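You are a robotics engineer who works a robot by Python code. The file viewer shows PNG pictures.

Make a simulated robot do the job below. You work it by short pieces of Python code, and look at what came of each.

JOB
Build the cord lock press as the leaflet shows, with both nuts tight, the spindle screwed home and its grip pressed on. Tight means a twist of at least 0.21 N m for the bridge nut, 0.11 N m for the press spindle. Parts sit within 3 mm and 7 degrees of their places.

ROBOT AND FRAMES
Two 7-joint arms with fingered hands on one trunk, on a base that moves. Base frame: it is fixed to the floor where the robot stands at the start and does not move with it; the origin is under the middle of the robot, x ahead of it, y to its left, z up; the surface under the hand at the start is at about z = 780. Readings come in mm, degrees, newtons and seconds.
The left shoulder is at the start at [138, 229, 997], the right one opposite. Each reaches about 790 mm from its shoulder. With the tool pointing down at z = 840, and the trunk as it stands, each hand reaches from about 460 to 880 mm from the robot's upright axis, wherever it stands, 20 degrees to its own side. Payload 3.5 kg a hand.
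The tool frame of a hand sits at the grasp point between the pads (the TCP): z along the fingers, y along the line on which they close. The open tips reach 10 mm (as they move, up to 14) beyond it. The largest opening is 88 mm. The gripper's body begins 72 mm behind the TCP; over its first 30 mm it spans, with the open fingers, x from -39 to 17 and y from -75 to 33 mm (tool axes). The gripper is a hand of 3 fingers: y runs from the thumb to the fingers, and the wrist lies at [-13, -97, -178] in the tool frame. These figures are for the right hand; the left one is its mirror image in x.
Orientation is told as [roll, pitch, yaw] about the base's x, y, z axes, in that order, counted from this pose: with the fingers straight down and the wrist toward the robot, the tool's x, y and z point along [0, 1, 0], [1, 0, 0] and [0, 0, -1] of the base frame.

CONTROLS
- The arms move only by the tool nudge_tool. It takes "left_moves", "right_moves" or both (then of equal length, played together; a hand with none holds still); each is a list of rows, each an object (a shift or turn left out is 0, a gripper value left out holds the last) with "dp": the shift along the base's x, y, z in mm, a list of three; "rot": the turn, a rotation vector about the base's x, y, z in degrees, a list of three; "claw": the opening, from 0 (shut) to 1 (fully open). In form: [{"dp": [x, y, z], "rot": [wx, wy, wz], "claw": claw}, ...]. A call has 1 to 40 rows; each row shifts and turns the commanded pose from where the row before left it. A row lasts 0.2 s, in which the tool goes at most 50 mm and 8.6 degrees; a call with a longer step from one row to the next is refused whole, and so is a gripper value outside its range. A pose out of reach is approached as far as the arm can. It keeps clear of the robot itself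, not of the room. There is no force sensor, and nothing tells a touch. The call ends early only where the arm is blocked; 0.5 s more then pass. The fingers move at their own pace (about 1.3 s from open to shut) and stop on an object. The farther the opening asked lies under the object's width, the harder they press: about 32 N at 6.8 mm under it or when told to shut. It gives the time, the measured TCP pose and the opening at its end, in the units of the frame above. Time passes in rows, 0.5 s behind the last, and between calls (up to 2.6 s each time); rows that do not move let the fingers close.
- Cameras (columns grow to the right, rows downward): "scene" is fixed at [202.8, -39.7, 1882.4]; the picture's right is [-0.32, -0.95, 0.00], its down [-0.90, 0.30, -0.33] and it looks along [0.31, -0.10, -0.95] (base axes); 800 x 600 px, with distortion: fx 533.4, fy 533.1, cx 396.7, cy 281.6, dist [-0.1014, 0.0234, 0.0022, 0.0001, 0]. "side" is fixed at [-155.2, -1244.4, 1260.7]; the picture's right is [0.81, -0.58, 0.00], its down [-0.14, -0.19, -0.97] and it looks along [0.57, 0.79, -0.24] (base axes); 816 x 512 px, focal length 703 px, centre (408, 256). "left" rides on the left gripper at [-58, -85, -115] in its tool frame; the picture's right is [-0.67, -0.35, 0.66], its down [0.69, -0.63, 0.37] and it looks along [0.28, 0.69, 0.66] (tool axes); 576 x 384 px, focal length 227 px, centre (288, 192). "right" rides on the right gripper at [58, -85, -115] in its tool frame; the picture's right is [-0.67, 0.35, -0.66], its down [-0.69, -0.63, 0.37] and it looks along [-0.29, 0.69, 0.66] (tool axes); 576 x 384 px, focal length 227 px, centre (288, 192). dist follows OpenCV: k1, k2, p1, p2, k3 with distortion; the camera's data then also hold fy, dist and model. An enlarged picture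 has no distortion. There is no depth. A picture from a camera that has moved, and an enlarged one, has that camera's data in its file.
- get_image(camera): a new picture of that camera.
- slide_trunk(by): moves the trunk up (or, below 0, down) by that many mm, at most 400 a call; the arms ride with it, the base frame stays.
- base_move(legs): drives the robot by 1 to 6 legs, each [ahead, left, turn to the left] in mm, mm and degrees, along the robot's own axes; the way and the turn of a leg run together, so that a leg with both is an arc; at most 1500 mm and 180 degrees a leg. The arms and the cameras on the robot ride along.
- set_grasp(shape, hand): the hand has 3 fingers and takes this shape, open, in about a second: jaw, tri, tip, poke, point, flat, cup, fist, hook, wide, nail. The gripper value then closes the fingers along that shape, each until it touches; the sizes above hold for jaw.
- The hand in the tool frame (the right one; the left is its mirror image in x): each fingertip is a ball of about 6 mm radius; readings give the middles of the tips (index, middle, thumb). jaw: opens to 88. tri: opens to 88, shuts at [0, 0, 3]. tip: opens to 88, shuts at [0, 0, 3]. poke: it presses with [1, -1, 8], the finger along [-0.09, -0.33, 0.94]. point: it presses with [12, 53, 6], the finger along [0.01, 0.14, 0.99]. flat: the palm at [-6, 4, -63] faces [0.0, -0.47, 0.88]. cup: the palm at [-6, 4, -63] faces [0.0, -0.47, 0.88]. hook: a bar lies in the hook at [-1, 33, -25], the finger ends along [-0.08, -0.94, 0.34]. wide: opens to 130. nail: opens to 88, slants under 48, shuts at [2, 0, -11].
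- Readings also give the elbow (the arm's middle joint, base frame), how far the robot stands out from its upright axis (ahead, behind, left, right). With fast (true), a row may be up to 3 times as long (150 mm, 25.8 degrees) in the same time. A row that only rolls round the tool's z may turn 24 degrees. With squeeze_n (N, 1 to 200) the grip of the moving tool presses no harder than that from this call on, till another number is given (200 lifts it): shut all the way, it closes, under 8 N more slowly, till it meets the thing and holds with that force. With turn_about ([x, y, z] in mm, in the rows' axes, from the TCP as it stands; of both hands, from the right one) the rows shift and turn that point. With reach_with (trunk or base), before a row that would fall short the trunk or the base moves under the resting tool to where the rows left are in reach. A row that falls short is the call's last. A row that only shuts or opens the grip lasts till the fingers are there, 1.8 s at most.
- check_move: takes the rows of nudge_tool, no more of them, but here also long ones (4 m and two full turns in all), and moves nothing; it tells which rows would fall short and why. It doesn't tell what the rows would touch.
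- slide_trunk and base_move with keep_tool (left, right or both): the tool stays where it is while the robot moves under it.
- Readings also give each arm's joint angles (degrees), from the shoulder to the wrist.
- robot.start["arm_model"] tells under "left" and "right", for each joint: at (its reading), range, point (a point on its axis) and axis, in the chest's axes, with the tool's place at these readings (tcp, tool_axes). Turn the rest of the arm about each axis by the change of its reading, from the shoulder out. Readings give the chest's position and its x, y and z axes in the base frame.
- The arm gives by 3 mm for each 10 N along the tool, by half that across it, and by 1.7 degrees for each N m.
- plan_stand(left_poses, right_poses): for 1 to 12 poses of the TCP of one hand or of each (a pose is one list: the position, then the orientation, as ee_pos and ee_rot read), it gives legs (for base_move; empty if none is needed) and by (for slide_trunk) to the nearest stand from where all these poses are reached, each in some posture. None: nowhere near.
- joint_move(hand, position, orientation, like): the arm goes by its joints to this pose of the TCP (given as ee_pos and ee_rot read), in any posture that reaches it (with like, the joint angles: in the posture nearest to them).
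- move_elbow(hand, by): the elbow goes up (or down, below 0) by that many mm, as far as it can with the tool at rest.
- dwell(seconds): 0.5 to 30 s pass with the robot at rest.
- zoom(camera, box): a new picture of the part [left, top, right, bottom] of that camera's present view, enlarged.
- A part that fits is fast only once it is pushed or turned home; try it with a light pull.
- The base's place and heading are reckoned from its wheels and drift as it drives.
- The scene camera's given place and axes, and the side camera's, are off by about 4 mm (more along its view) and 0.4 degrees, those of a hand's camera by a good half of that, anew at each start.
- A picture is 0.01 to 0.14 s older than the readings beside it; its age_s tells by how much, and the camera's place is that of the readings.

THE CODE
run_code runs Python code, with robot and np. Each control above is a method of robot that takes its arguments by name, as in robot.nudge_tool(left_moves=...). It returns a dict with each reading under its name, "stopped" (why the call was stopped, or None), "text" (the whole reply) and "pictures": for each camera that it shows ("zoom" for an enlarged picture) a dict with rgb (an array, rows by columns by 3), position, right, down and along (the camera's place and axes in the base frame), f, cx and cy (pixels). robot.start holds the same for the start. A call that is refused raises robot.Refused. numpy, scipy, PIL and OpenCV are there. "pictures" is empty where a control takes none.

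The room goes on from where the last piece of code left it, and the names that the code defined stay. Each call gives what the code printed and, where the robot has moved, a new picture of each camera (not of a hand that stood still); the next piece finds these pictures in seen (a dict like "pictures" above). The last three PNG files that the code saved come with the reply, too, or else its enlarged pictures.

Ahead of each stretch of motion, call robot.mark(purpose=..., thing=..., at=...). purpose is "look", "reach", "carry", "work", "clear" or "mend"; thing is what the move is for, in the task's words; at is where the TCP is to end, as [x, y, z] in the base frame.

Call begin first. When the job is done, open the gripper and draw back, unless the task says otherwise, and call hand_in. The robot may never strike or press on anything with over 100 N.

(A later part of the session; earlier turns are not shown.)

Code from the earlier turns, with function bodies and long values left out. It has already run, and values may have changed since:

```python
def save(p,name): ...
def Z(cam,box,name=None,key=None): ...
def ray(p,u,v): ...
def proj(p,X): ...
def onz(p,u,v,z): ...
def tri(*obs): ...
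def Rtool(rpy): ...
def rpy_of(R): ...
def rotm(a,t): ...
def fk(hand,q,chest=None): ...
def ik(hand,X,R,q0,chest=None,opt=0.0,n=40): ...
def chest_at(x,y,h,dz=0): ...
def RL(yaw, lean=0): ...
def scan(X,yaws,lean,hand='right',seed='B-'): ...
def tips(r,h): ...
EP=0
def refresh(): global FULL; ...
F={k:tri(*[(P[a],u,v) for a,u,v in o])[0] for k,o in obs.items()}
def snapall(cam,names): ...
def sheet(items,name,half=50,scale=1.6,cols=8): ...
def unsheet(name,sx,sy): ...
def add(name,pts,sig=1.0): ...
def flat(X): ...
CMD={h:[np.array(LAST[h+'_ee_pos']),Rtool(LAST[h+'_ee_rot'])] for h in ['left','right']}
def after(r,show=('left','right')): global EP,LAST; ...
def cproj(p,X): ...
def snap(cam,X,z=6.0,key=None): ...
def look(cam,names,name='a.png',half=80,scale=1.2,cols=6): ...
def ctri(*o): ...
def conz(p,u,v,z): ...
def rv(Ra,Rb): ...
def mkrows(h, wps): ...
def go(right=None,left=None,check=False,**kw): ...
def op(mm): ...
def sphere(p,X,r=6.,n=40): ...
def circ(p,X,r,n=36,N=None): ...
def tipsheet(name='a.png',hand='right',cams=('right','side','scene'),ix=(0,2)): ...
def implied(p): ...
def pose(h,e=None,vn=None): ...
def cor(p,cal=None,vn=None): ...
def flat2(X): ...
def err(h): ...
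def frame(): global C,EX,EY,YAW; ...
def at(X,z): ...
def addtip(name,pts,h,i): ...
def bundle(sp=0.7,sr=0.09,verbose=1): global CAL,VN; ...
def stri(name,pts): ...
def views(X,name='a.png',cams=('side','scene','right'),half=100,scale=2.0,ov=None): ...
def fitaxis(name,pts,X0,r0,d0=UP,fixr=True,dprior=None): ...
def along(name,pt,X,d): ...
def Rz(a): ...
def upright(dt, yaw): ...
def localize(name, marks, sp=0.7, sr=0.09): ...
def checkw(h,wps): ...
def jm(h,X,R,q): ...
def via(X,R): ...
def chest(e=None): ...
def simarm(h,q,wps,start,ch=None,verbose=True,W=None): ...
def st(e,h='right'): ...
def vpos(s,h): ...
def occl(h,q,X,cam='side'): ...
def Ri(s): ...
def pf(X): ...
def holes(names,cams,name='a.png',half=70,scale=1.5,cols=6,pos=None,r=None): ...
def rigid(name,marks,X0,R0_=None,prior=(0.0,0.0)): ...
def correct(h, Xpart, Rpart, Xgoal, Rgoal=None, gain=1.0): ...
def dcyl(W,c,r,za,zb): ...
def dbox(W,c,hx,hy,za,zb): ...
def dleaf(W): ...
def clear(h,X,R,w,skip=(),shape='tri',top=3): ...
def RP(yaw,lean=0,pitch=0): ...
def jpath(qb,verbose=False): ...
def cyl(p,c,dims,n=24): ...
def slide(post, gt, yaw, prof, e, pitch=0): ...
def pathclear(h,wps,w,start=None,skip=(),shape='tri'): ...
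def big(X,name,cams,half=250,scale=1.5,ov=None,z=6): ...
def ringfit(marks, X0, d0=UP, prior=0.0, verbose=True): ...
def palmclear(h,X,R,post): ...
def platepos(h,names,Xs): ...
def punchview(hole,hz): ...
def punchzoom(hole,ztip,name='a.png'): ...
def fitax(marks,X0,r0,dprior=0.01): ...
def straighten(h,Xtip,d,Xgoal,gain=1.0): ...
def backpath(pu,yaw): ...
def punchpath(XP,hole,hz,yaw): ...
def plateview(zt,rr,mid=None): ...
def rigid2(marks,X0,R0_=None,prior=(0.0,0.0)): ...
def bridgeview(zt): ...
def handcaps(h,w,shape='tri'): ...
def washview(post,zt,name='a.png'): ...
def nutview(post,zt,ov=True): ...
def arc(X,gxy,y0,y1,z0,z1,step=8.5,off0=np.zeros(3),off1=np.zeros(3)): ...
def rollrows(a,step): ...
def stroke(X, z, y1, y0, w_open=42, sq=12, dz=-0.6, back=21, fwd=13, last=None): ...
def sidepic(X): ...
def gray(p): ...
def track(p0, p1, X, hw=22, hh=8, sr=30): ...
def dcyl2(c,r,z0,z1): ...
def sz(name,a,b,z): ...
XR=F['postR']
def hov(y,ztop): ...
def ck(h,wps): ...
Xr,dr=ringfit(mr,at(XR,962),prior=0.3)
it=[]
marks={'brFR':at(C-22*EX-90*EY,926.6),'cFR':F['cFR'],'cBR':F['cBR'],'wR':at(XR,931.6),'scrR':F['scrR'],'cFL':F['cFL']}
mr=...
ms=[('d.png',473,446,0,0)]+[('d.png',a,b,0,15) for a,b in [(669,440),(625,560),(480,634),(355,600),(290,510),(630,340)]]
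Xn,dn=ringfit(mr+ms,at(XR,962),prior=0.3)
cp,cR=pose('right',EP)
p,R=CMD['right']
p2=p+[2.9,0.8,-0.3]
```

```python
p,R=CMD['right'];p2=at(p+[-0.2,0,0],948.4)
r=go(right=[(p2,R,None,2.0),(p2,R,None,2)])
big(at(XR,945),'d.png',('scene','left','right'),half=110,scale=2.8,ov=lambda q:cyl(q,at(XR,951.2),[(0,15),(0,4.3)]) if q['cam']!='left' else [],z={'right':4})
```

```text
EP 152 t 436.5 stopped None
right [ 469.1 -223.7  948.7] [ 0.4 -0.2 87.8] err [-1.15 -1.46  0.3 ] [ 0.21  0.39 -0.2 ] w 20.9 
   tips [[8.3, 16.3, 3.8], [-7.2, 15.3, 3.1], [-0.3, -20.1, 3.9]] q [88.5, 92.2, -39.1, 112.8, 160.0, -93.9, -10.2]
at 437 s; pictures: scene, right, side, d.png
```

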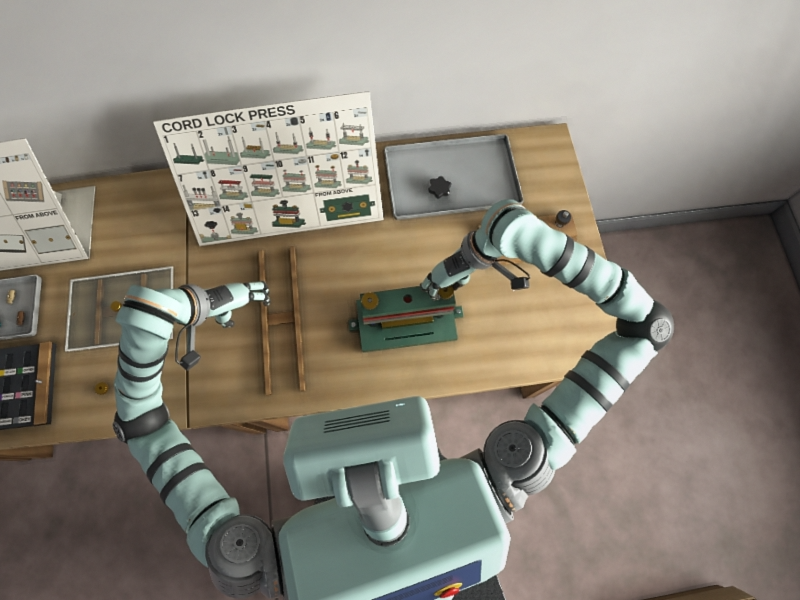

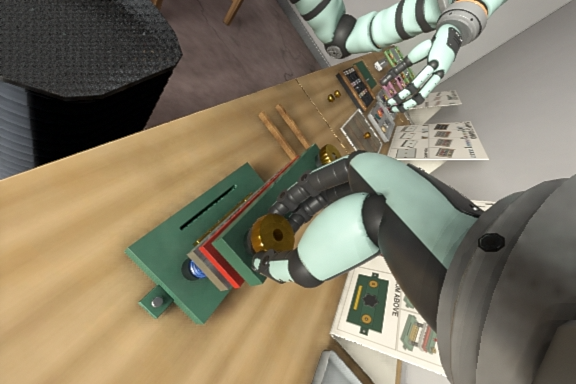

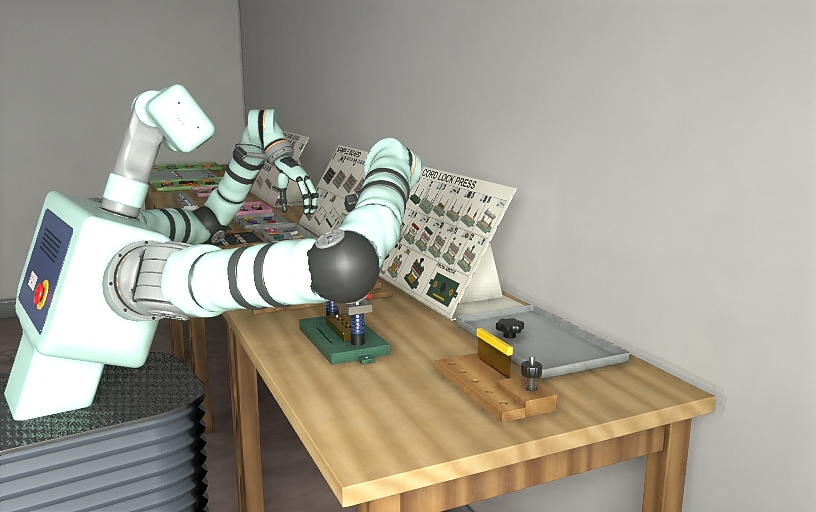

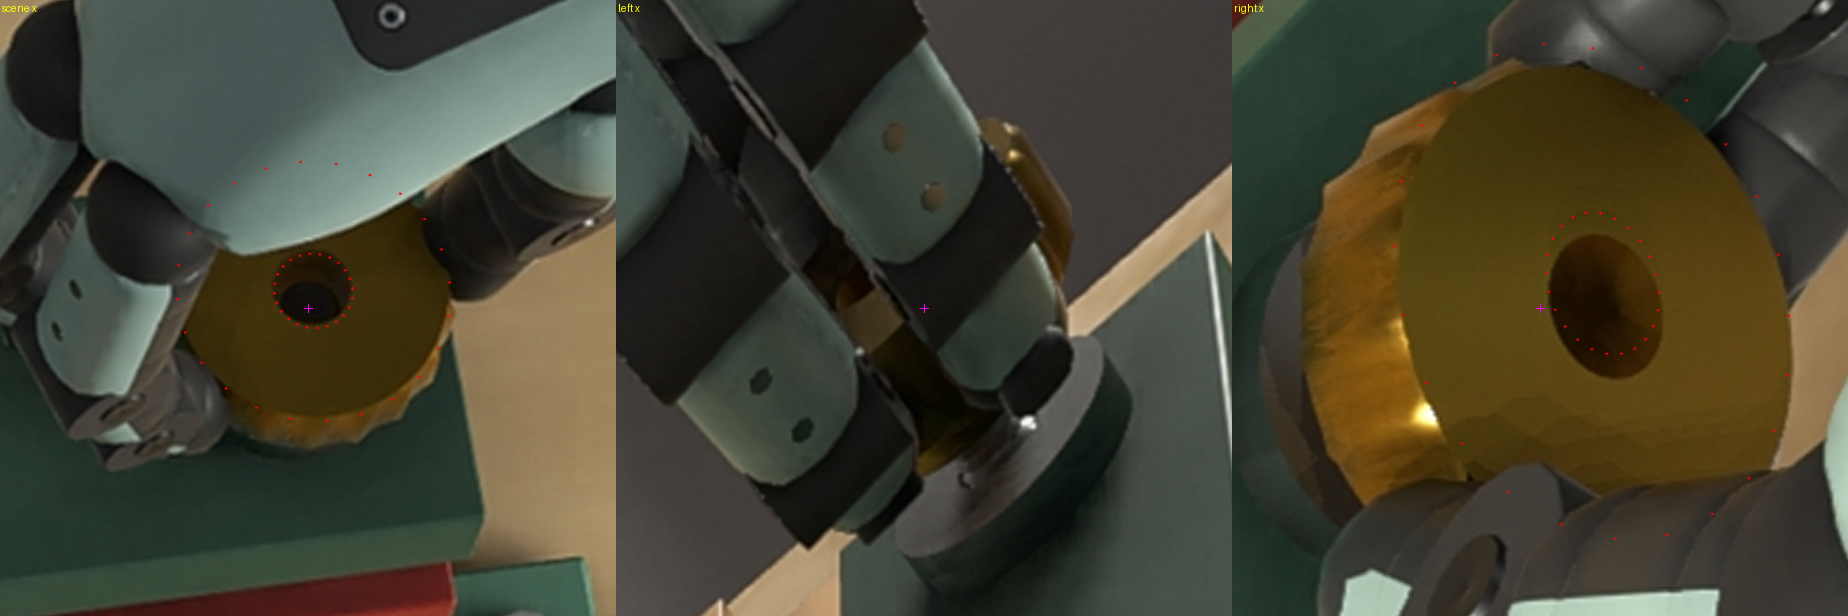

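```python
p,R=CMD['right'];g=(1.6,-1.4)
off0=p-(at(XR,p[2])-R@[g[0],g[1],0]);print(off0)
w=arc(XR,g,88,-34,948.2,947.3,off0=off0,off1=off0*0.2)
robot.mark(purpose='work',thing='bridge nut',at=[float(a) for a in w[-1][0]])
r=go(right=w)
XR0=at(XR,943);SR=[sidepic(XR0)]
big(at(XR,943),'d.png',('side','left','right'),half=110,scale=2.8,ov=lambda q:cyl(q,at(XR,950.7),[(0,15),(0,4.3),(-15,8)]) if q['cam']!='left' else [],z={'right':4})
```

```text
[2.097 0.721 0.   ]
EP 153 t 440.0 stopped None
right [ 467.3 -226.1  947.7] [  0.1  -0.3 -34.2] err [0.11 0.17 0.4 ] [-0.09 -0.3  -0.2 ] w 22.6 
   tips [[8.7, 16.8, 3.9], [-7.2, 15.3, 3.1], [0.6, -18.8, 2.3]] q [129.9, 85.3, -73.3, 136.3, 138.2, -134.6, 159.6]
at 440 s; pictures: scene, right, side, d.png
```

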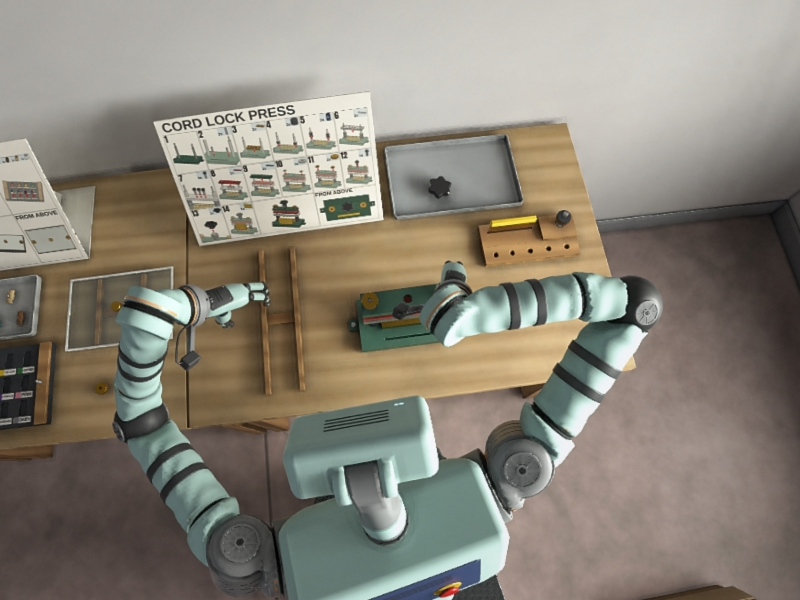

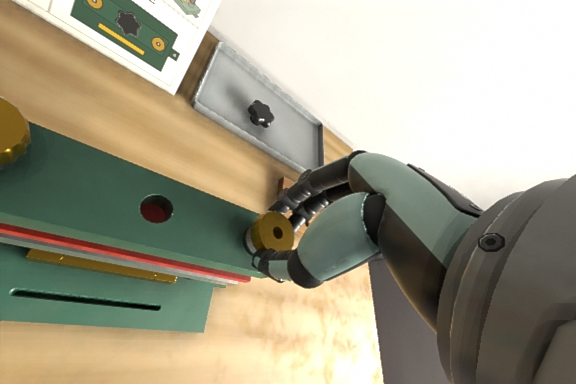

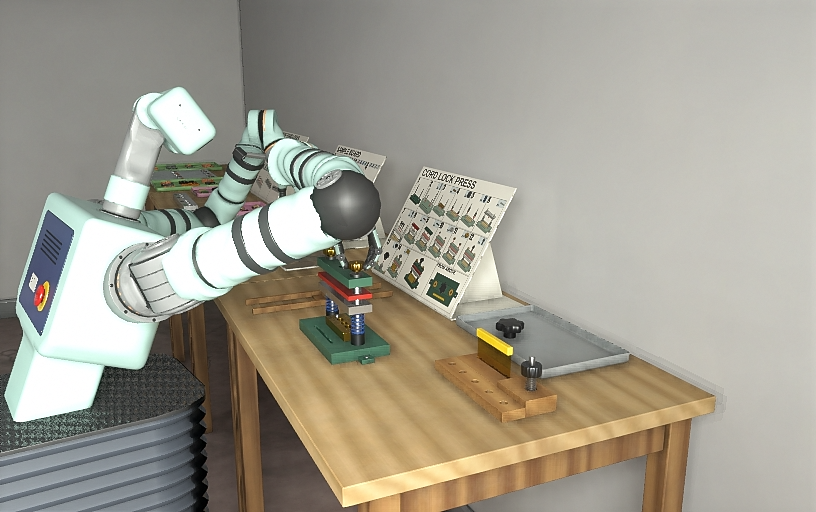

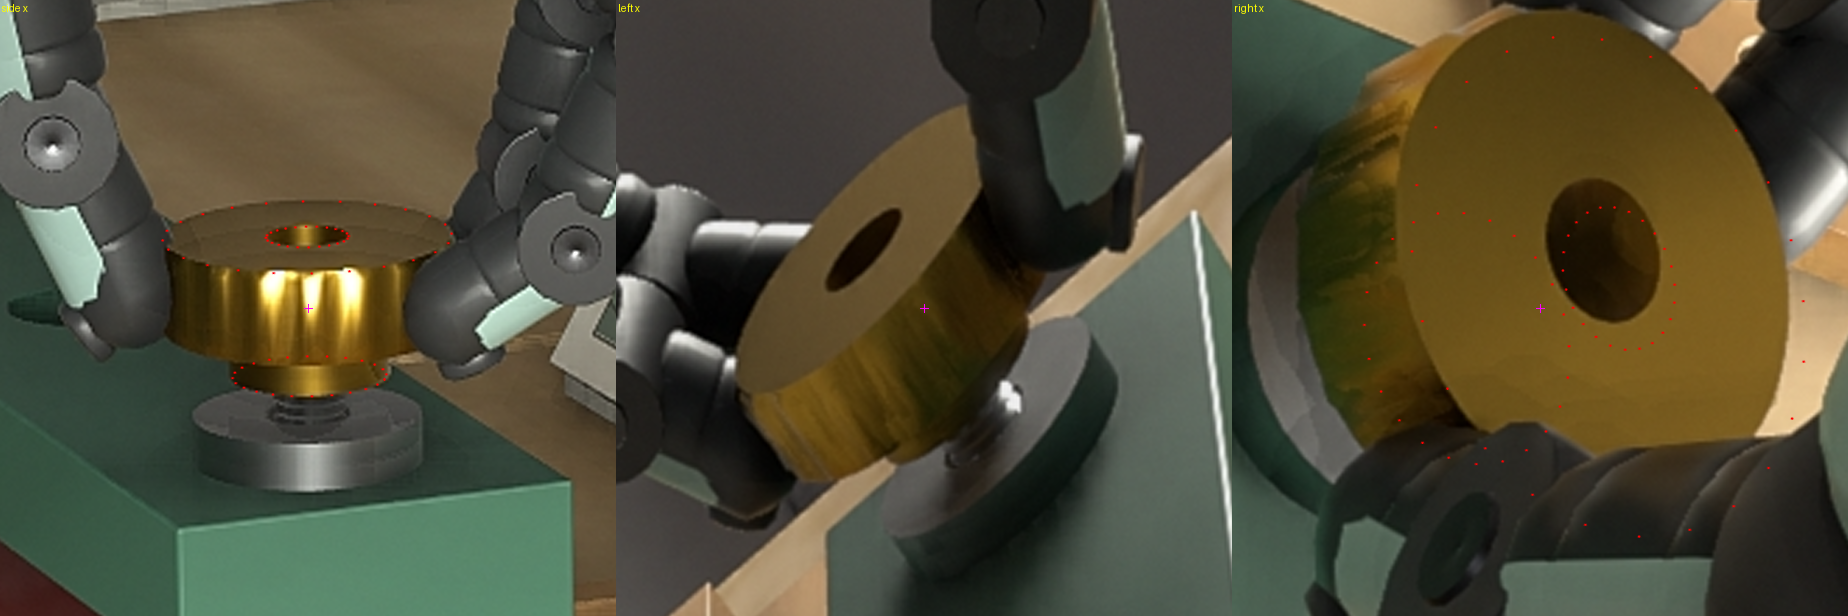

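```python
XhR=at(XR,950.8);ztR=950.8
robot.mark(purpose='work',thing='bridge nut',at=[466.5,-224.3,943.3])
for i in range(2):
    r=stroke(XR,z=ztR-2.9,y1=-36,y0=90,w_open=42,sq=12,dz=-0.45,back=22,fwd=17)
    SR.append(sidepic(XR0));d,m=track(SR[0],SR[-1],XhR);ztR=950.8+d;print('top',round(ztR,2),round(m,2))
it=[(s,cproj(s,at(XR,940)),str(i),[]) for i,s in enumerate(SR)][-3:]
sheet(it,'a.png',half=75,scale=4,cols=3)
```

```text
EP 154 t 446.6 stopped None
right [ 467.6 -223.5  944.6] [  0.1  -0.1 -36.2] err [ 1.09  0.8  -2.85] [ 0.02 -0.14 -0.2 ] w 23.0 
   tips [[8.7, 16.8, 3.9], [-7.3, 17.8, 2.9], [1.7, -16.7, 2.5]] q [131.4, 84.3, -76.2, 136.2, 138.0, -134.1, 162.2]
top 950.42 0.97
EP 155 t 452.9 stopped None
right [ 466.1 -223.7  945.9] [  0.2  -0.1 -36.3] err [-0.41  0.6  -1.17] [ 0.1 -0.2 -0.3] w 22.6 
   tips [[7.7, 17.3, 4.3], [-7.3, 17.8, 2.9], [2.3, -17.8, 1.8]] q [131.6, 84.4, -75.9, 136.2, 138.7, -134.7, 162.7]
top 949.9 0.98
at 453 s; pictures: scene, right, side, a.png
```

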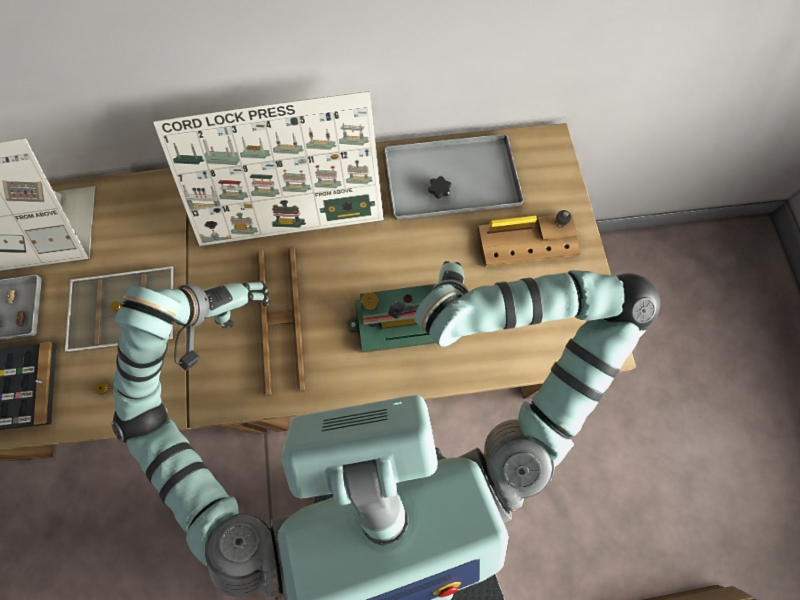

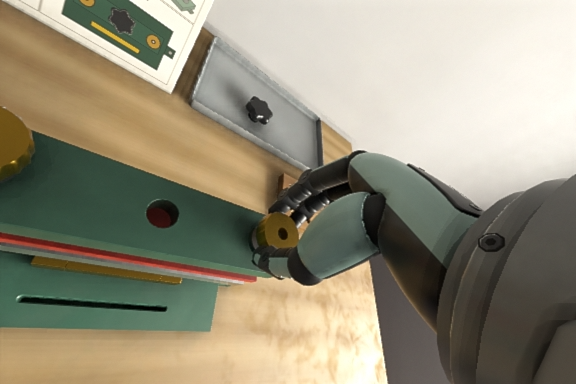

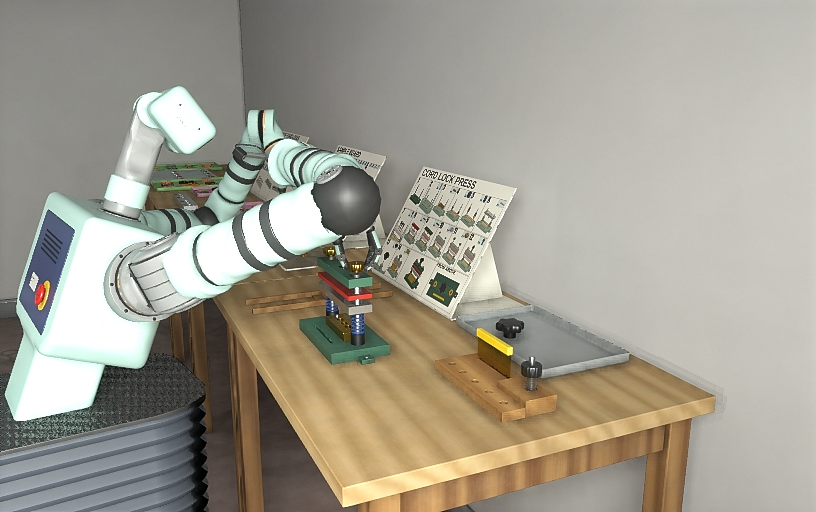

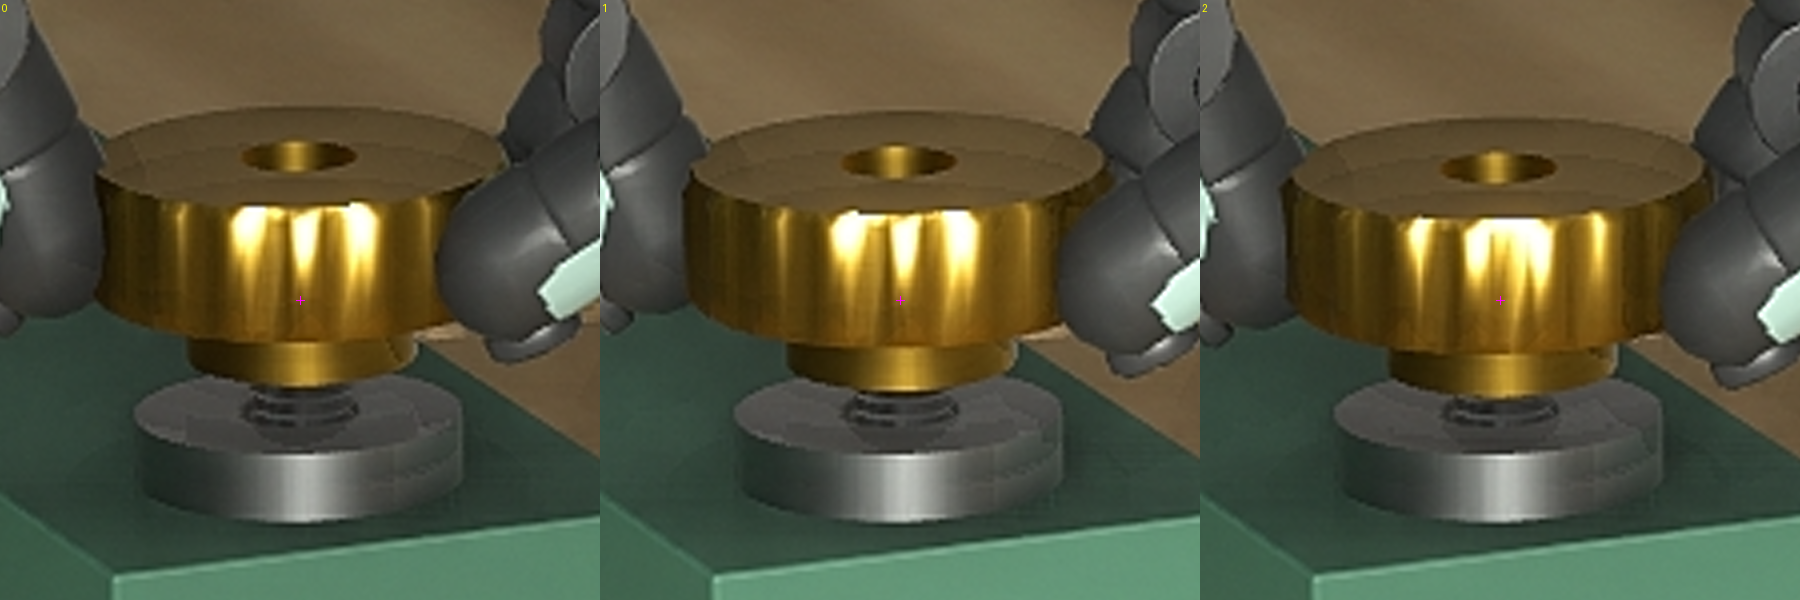

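```python
for i in range(8):
    zp=ztR
    r=stroke(XR,z=ztR-2.7,y1=-36,y0=90,w_open=42,sq=12,dz=-0.45,back=22,fwd=17)
    SR.append(sidepic(XR0));d,m=track(SR[0],SR[-1],XhR);ztR=950.8+d;print('top',round(ztR,2),round(m,2))
    if r['stopped'] or zp-ztR<0.2 or ztR<946.75 or m<0.85: break
it=[(s,cproj(s,at(XR,940)),str(i),[]) for i,s in enumerate(SR)][-3:]
sheet(it,'a.png',half=75,scale=4,cols=3)
```

```text
EP 156 t 459.2 stopped None
right [ 466.9 -222.5  945.4] [  0.4  -0.1 -36.3] err [ 0.39  1.8  -1.35] [ 0.26 -0.32 -0.3 ] w 22.6 
   tips [[7.1, 18.5, 4.0], [-8.3, 18.4, 3.6], [2.2, -16.6, 0.9]] q [131.3, 84.3, -76.6, 136.4, 137.4, -133.5, 162.2]
top 949.52 0.97
EP 157 t 465.0 stopped None
right [ 466.4 -223.8  943.4] [  0.2  -0.4 -36. ] err [-0.11  0.5  -2.97] [-0.07 -0.44  0.  ] w 23.8 
   tips [[8.6, 17.9, 3.3], [-8.1, 18.5, 2.8], [3.6, -17.6, 2.0]] q [130.6, 84.2, -75.9, 136.6, 137.5, -134.2, 162.5]
top 948.99 0.99
EP 158 t 471.3 stopped None
right [ 466.3 -222.9  943.3] [  0.   -0.3 -36.3] err [-0.21  1.4  -2.54] [-0.18 -0.24 -0.3 ] w 23.1 
   tips [[7.9, 16.9, 2.7], [-6.4, 20.2, 3.9], [1.4, -17.1, 1.7]] q [131.4, 84.1, -77.3, 136.7, 136.9, -133.5, 162.5]
top 948.54 0.97
EP 159 t 477.9 stopped None
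right [ 466.9 -223.1  941.1] [  0.5  -0.3 -36.3] err [ 0.39  1.2  -4.29] [ 0.23 -0.54 -0.3 ] w 21.5 
   tips [[10.0, 16.5, 3.9], [-8.3, 17.8, 2.4], [4.1, -16.8, 2.3]] q [132.3, 84.8, -77.3, 136.9, 137.1, -133.1, 162.1]
top 948.09 0.99
EP 160 t 484.1 stopped None
right [ 466.  -223.7  941.6] [  0.2  -0.4 -36.3] err [-0.51  0.6  -3.34] [-0.07 -0.44 -0.3 ] w 25.2 
   tips [[7.2, 17.7, 3.3], [-7.5, 18.7, 3.1], [2.6, -18.4, 1.9]] q [130.8, 84.3, -77.1, 136.8, 136.4, -133.0, 162.2]
top 947.64 0.97
EP 161 t 490.0 stopped None
right [ 466.4 -222.9  939.9] [  0.2  -0.1 -36.5] err [-0.11  1.4  -4.59] [ 0.1 -0.2 -0.5] w 23.1 
   tips [[8.7, 15.9, 4.1], [-7.5, 18.7, 3.1], [2.0, -18.5, 1.9]] q [131.2, 84.3, -76.6, 136.7, 137.6, -133.9, 162.9]
top 947.19 0.99
EP 162 t 495.9 stopped None
right [ 466.5 -222.3  935.5] [  0.3   0.  -36.5] err [-0.01  2.   -8.54] [ 0.24 -0.18 -0.5 ] w 21.6 
   tips [[8.3, 16.1, 3.2], [-7.1, 17.4, 3.3], [1.4, -17.4, 2.7]] q [128.3, 84.1, -75.6, 137.3, 135.8, -133.2, 163.0]
top 946.74 0.96
at 496 s; pictures: scene, right, side, a.png
```

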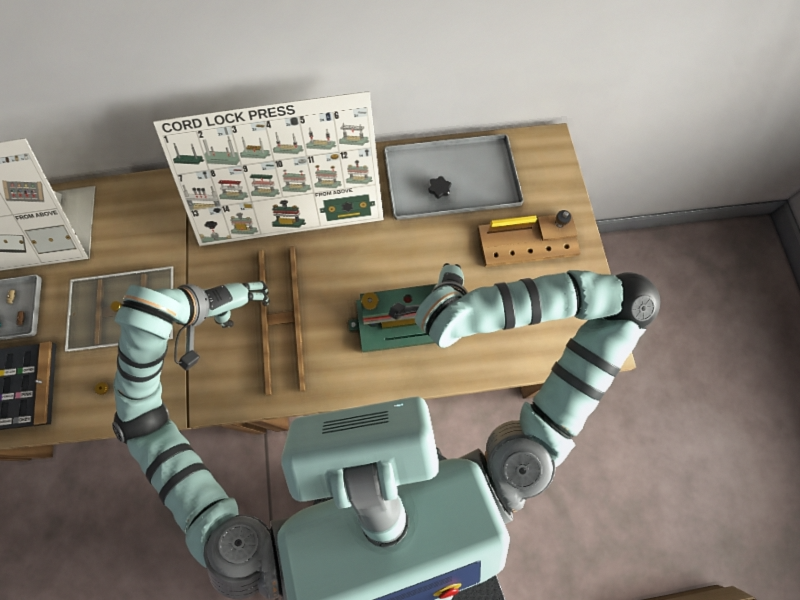

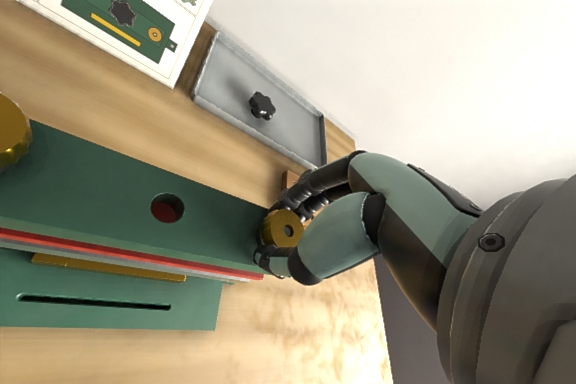

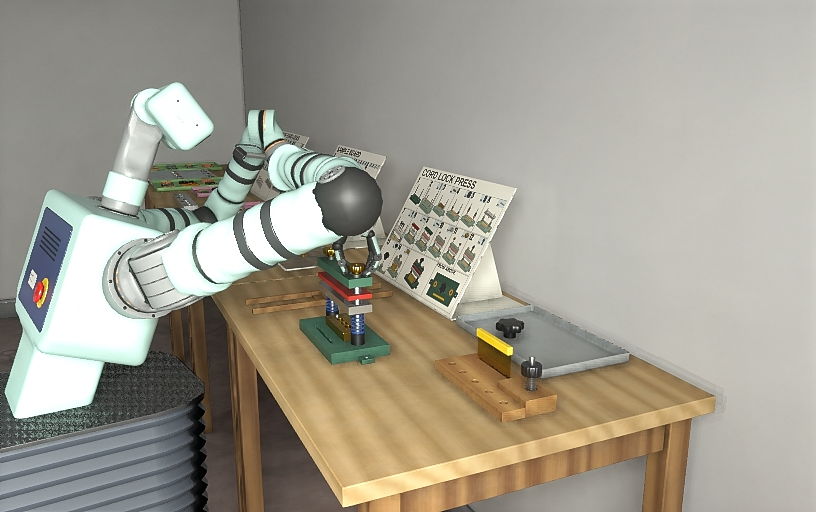

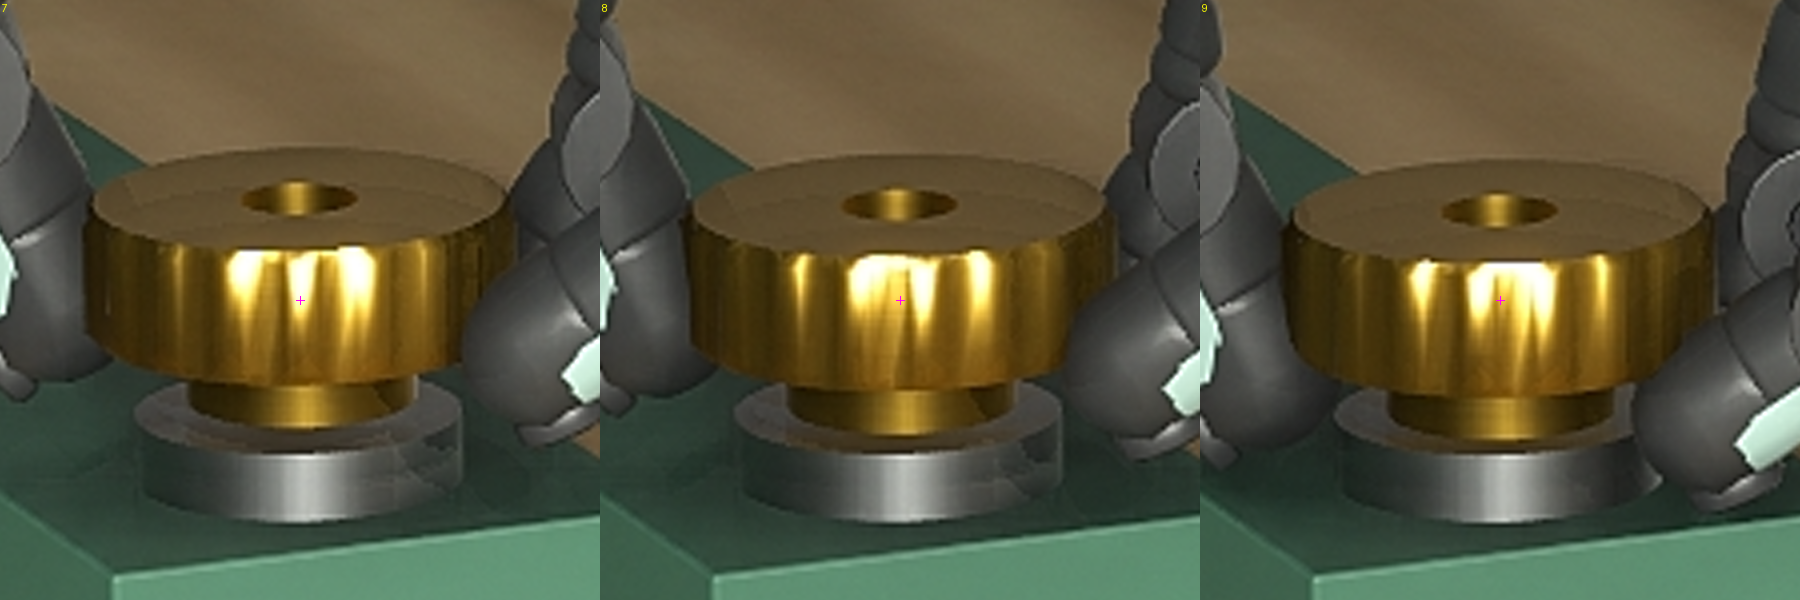

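```python
def windback(X,z,y0,w_open=42,back=22):
    p,R=CMD['right'];y=rpy_of(R)[2];P0=at(X,z);d=P0-p
    rows=[{'claw':op(w_open)}]
    if np.linalg.norm(d)>0.9: rows+=[{'dp':[float(a) for a in d]}];d=np.zeros(3)
    rr=rollrows(y0-y,back)
    rows+=[{'rot':[0,0,a],'dp':[float(v) for v in d/len(rr)]} for a in rr]
    r=robot.nudge_tool(right_moves=rows);CMD['right']=[P0,RL(y0)];after(r,['right']);return r
def gripturn(y1,sq,dz=-0.4,fwd=16,pre=None):
    p,R=CMD['right'];y=rpy_of(R)[2];rows=[]
    if pre is not None: rows+=[{'dp':[float(a) for a in pre]},{'dp':[0,0,0]}];p=p+pre
    rr=rollrows(y1-y,fwd)
    rows+=[{'claw':0.0}]+[{'rot':[0,0,a],'dp':[0,0,dz/len(rr)]} for a in rr]
    r=robot.nudge_tool(right_moves=rows,squeeze_n=sq);CMD['right']=[p+[0,0,dz],RL(y1)];after(r,['right'])
    if r['stopped'] or 'short' in r['text']: print(r['text'][:400])
    return r
r=windback(XR,944.5,90)
print(r['chest position'])
big(at(XR,941),'d.png',('left','right'),half=130,scale=2.8,z={'right':4})
```

```text
EP 163 t 499.0 stopped None
right [ 463.8 -224.2  939.5] [ 0.2 -0.3 89.8] err [-2.71  0.1  -5.  ] [ 0.3  0.2 -0.2] w 42.6 
   tips [[6.3, 26.7, 2.7], [-7.2, 27.0, 3.1], [0.2, -26.6, 2.1]] q [94.7, 95.3, -49.6, 114.3, 161.1, -89.3, -17.5]
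[86.7, -0.6, 977.5]
at 499 s; pictures: scene, right, side, d.png
```

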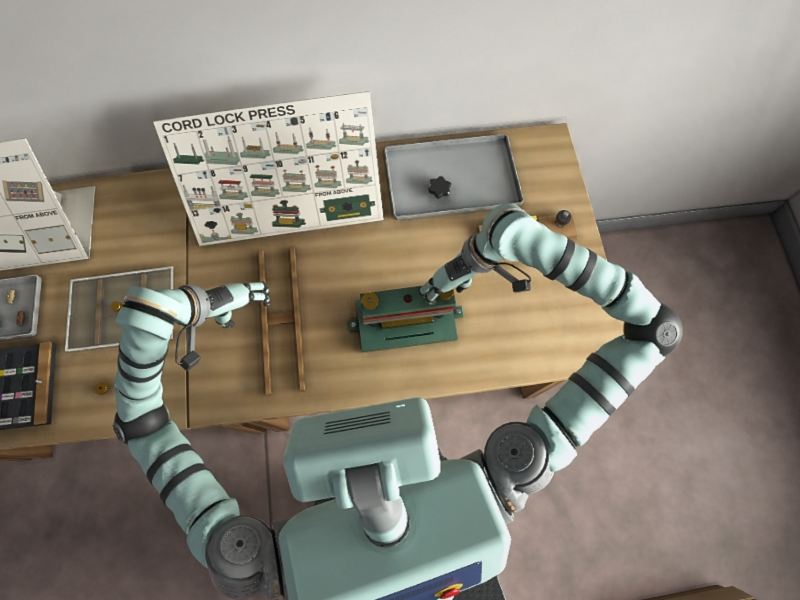

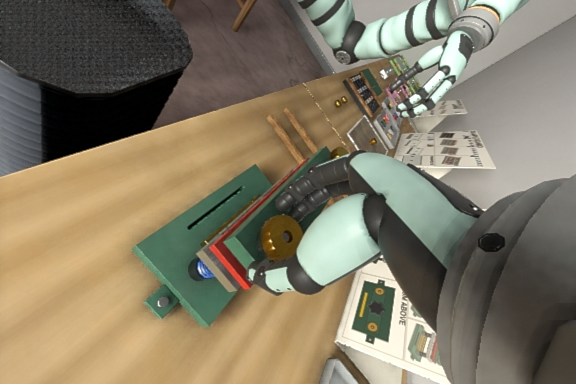

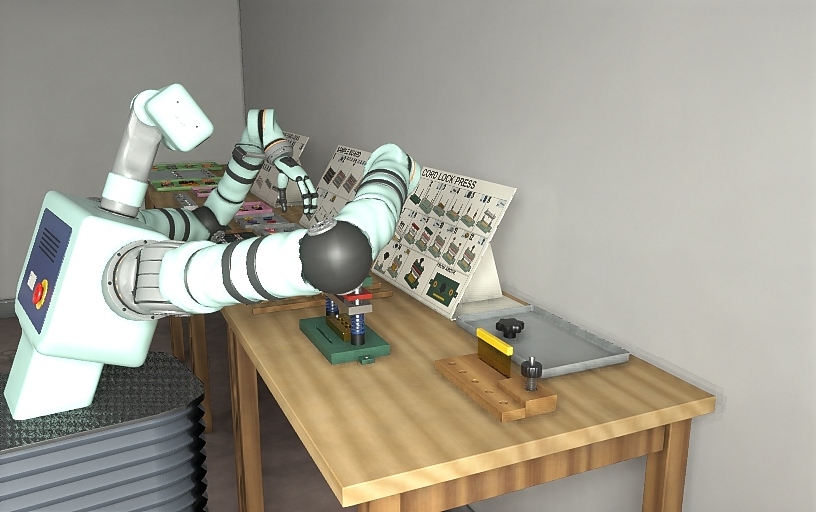

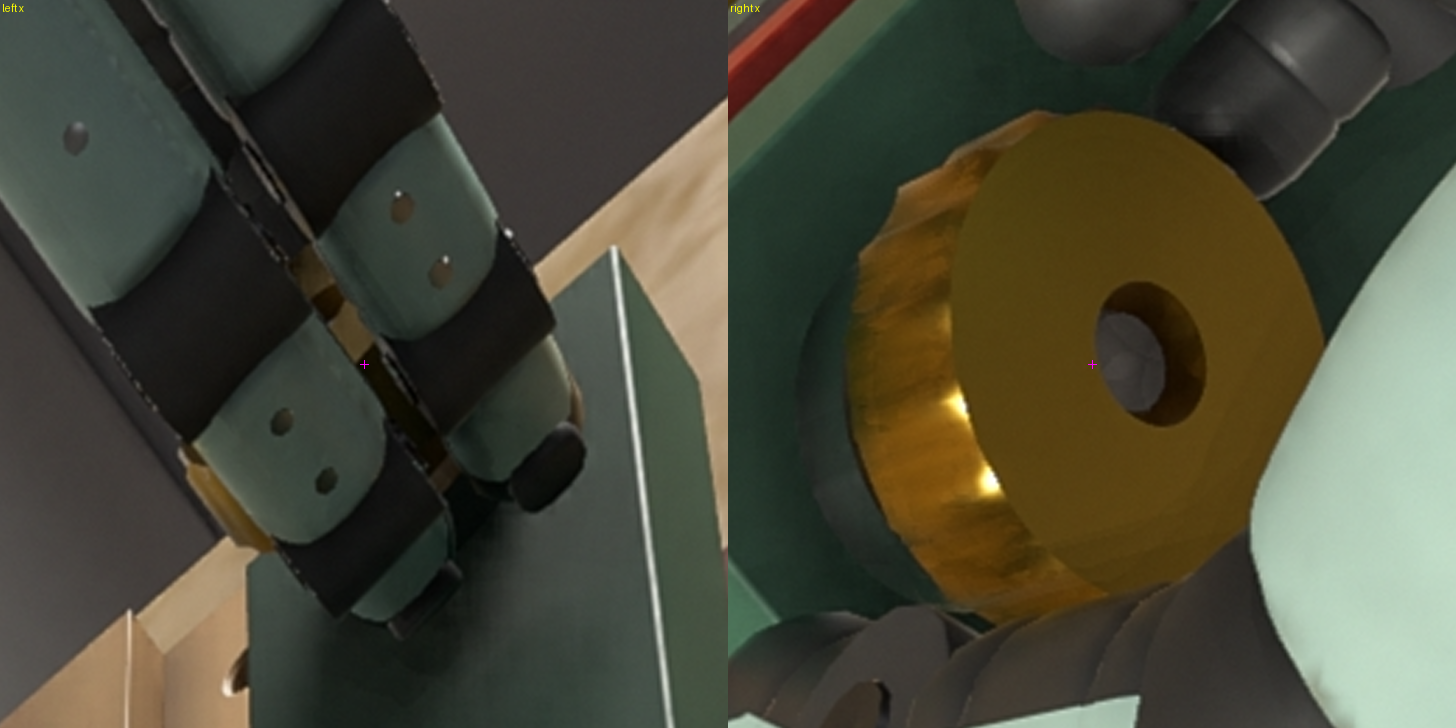

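```python
def lm_sheet(name='c.png',keys=('cFR','cBR','cFL','cBL')):
    it=[]
    for k in keys:
        q=snap('right',F[k],z=4)
        if q is not None: it.append((q,cproj(q,F[k]),k,[]))
    sheet(it,name,half=100,scale=2.4,cols=4)
lm_sheet()
mr=[('d.png',1150,354,0,0)]+[('d.png',a,b,0,15) for a,b in [(951,310),(985,170),(1090,111),(1200,142),(1290,250),(975,430),(1040,550),(1100,596)]]
Xn,dn=ringfit(mr,at(XR,946.7),prior=30)
cp,cR=pose('right',EP);print('nut top in tool',cR.T@(Xn-cp))
```

```text
X [ 466.56 -225.42  947.11] d [0.003 0.001 1.   ] tilt 0.2 res [ 0.13  0.02 -0.16  0.16 -0.04  0.08 -0.08 -0.28  0.15  0.1 ]
nut top in tool [-2.736 -1.175 -7.622]
at 499 s; pictures: c.png
```

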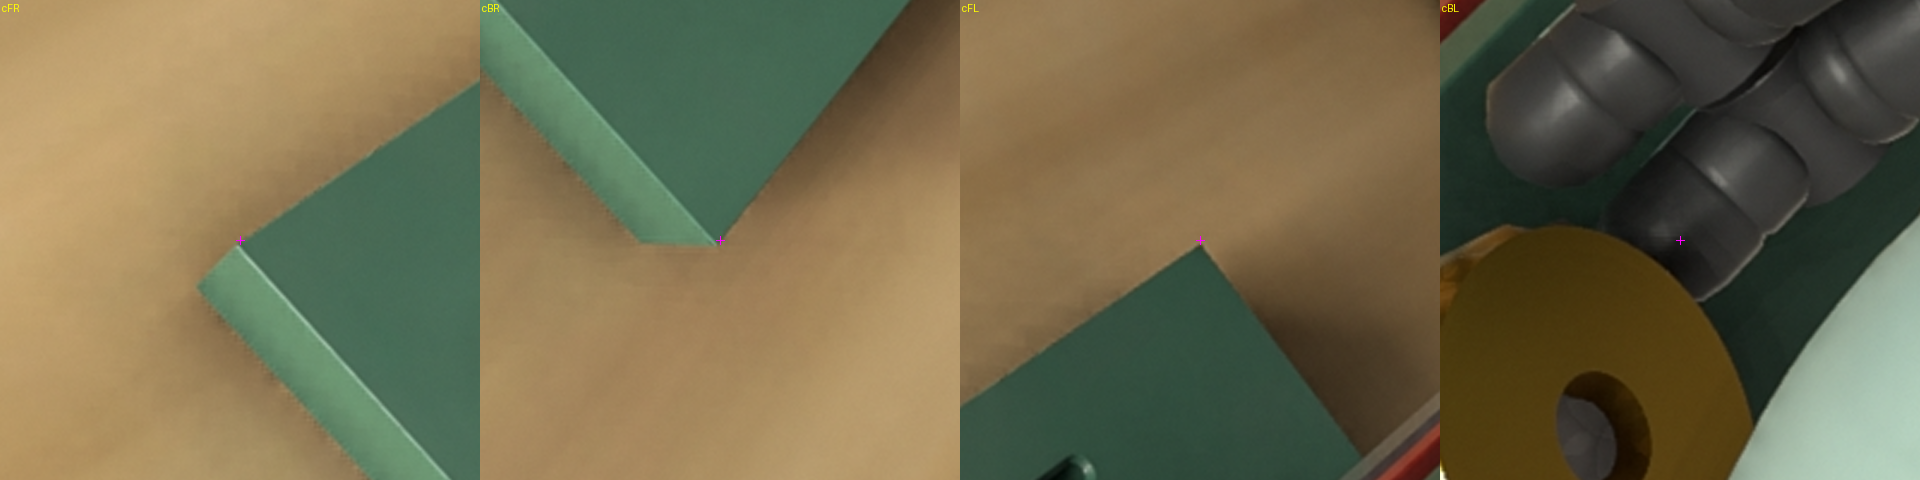

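```python
sh=CMD['right'][1]@np.array([-3.1,-0.2,-5.3]);print(sh)
CMD['right'][0]=at(XR,944.4)-sh
r=gripturn(-36,14,dz=-0.3,fwd=16,pre=sh)
SR.append(sidepic(XR0));d,m=track(SR[0],SR[-1],XhR);ztR=950.8+d;print('top',round(ztR,2),round(m,2))
it=[(s,cproj(s,at(XR,940)),str(i),[]) for i,s in enumerate(SR)][-3:]
sheet(it,'a.png',half=75,scale=4,cols=3)
```

```text
[ 3.1 -0.2  5.3]
EP 164 t 502.4 stopped None
right [ 467.  -225.3  945.3] [  0.2  -0.2 -36.5] err [ 0.49 -1.    1.2 ] [ 0.04 -0.28 -0.5 ] w 23.6 
   tips [[6.2, 16.4, 2.7], [-8.0, 15.6, 2.6], [-2.1, -19.0, 1.7]] q [131.9, 84.4, -77.5, 136.1, 136.9, -133.2, 161.6]
top 946.29 0.98
at 502 s; pictures: scene, right, side, a.png
```

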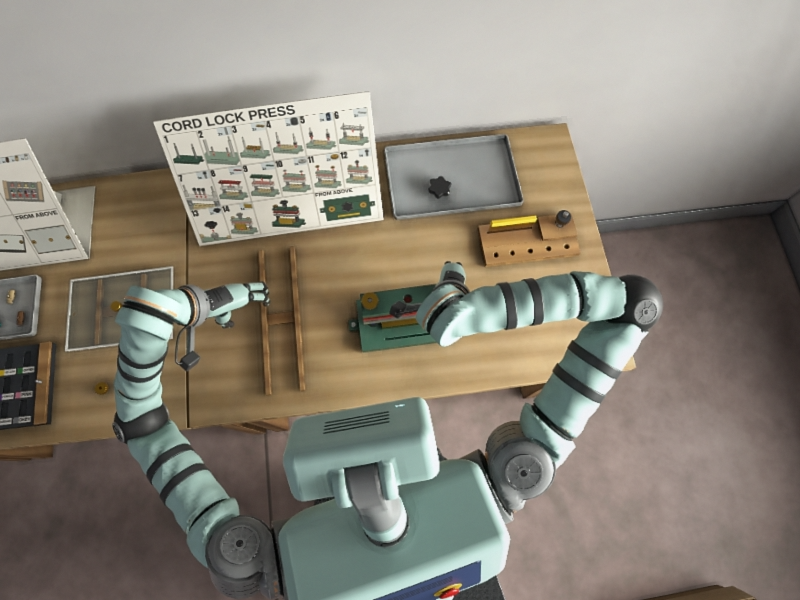

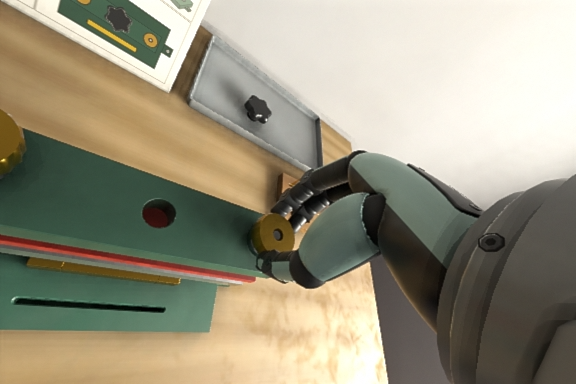

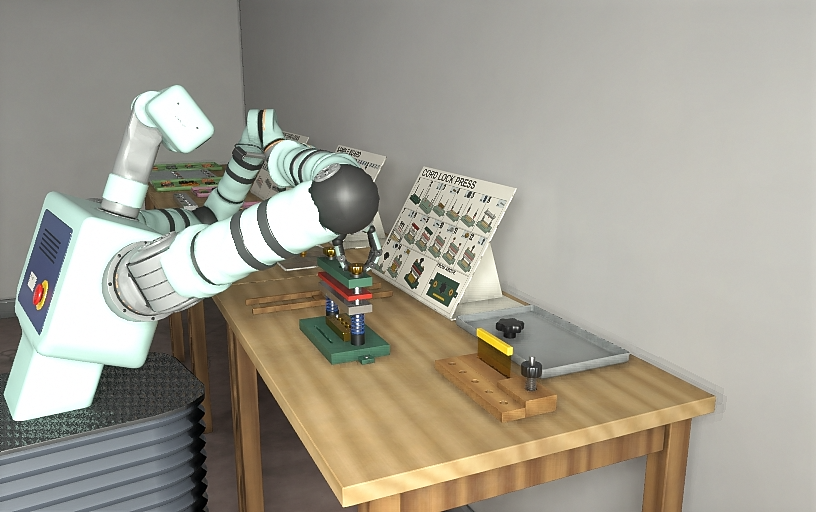

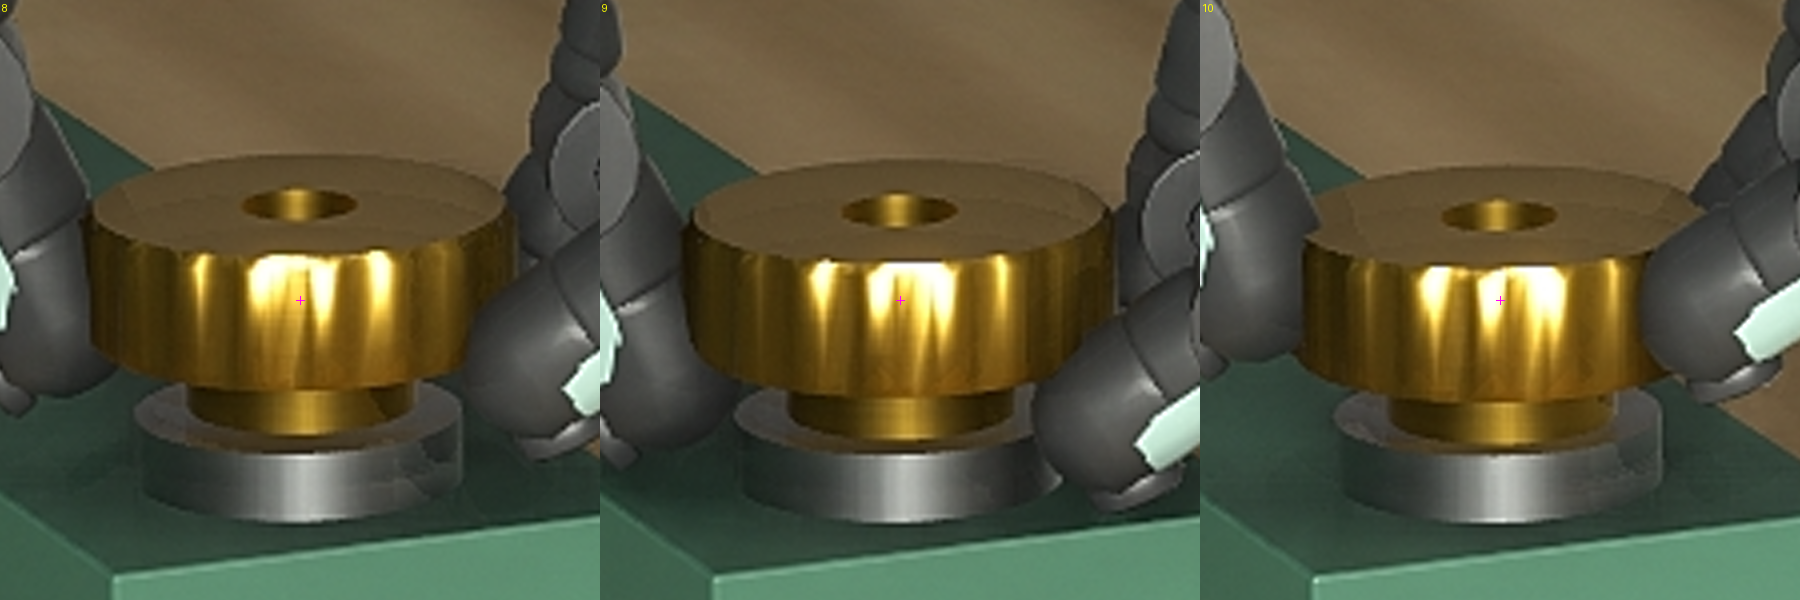

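```python
robot.mark(purpose='work',thing='bridge nut',at=[466.5,-224.3,943.2])
r=stroke(XR,z=943.2,y1=-36,y0=24,w_open=41,sq=32,dz=-0.05,back=22,fwd=9)
SR.append(sidepic(XR0));d,m=track(SR[0],SR[-1],XhR);ztR=950.8+d;print('top',round(ztR,2),round(m,2))
it=[(s,cproj(s,at(XR,940)),str(i),[]) for i,s in enumerate(SR)][-3:]
sheet(it,'a.png',half=75,scale=4,cols=3)
```

```text
EP 165 t 508.0 stopped None
right [ 467.  -225.5  942.6] [ -0.1  -0.1 -36.1] err [ 0.49 -1.2  -0.55] [-0.14 -0.02 -0.1 ] w 17.7 
   tips [[10.1, 15.2, 3.4], [-9.7, 13.8, 1.7], [-5.7, -17.1, 0.9]] q [134.5, 84.7, -79.1, 135.9, 137.7, -132.8, 160.7]
top 946.21 0.97
at 508 s; pictures: scene, right, side, a.png
```

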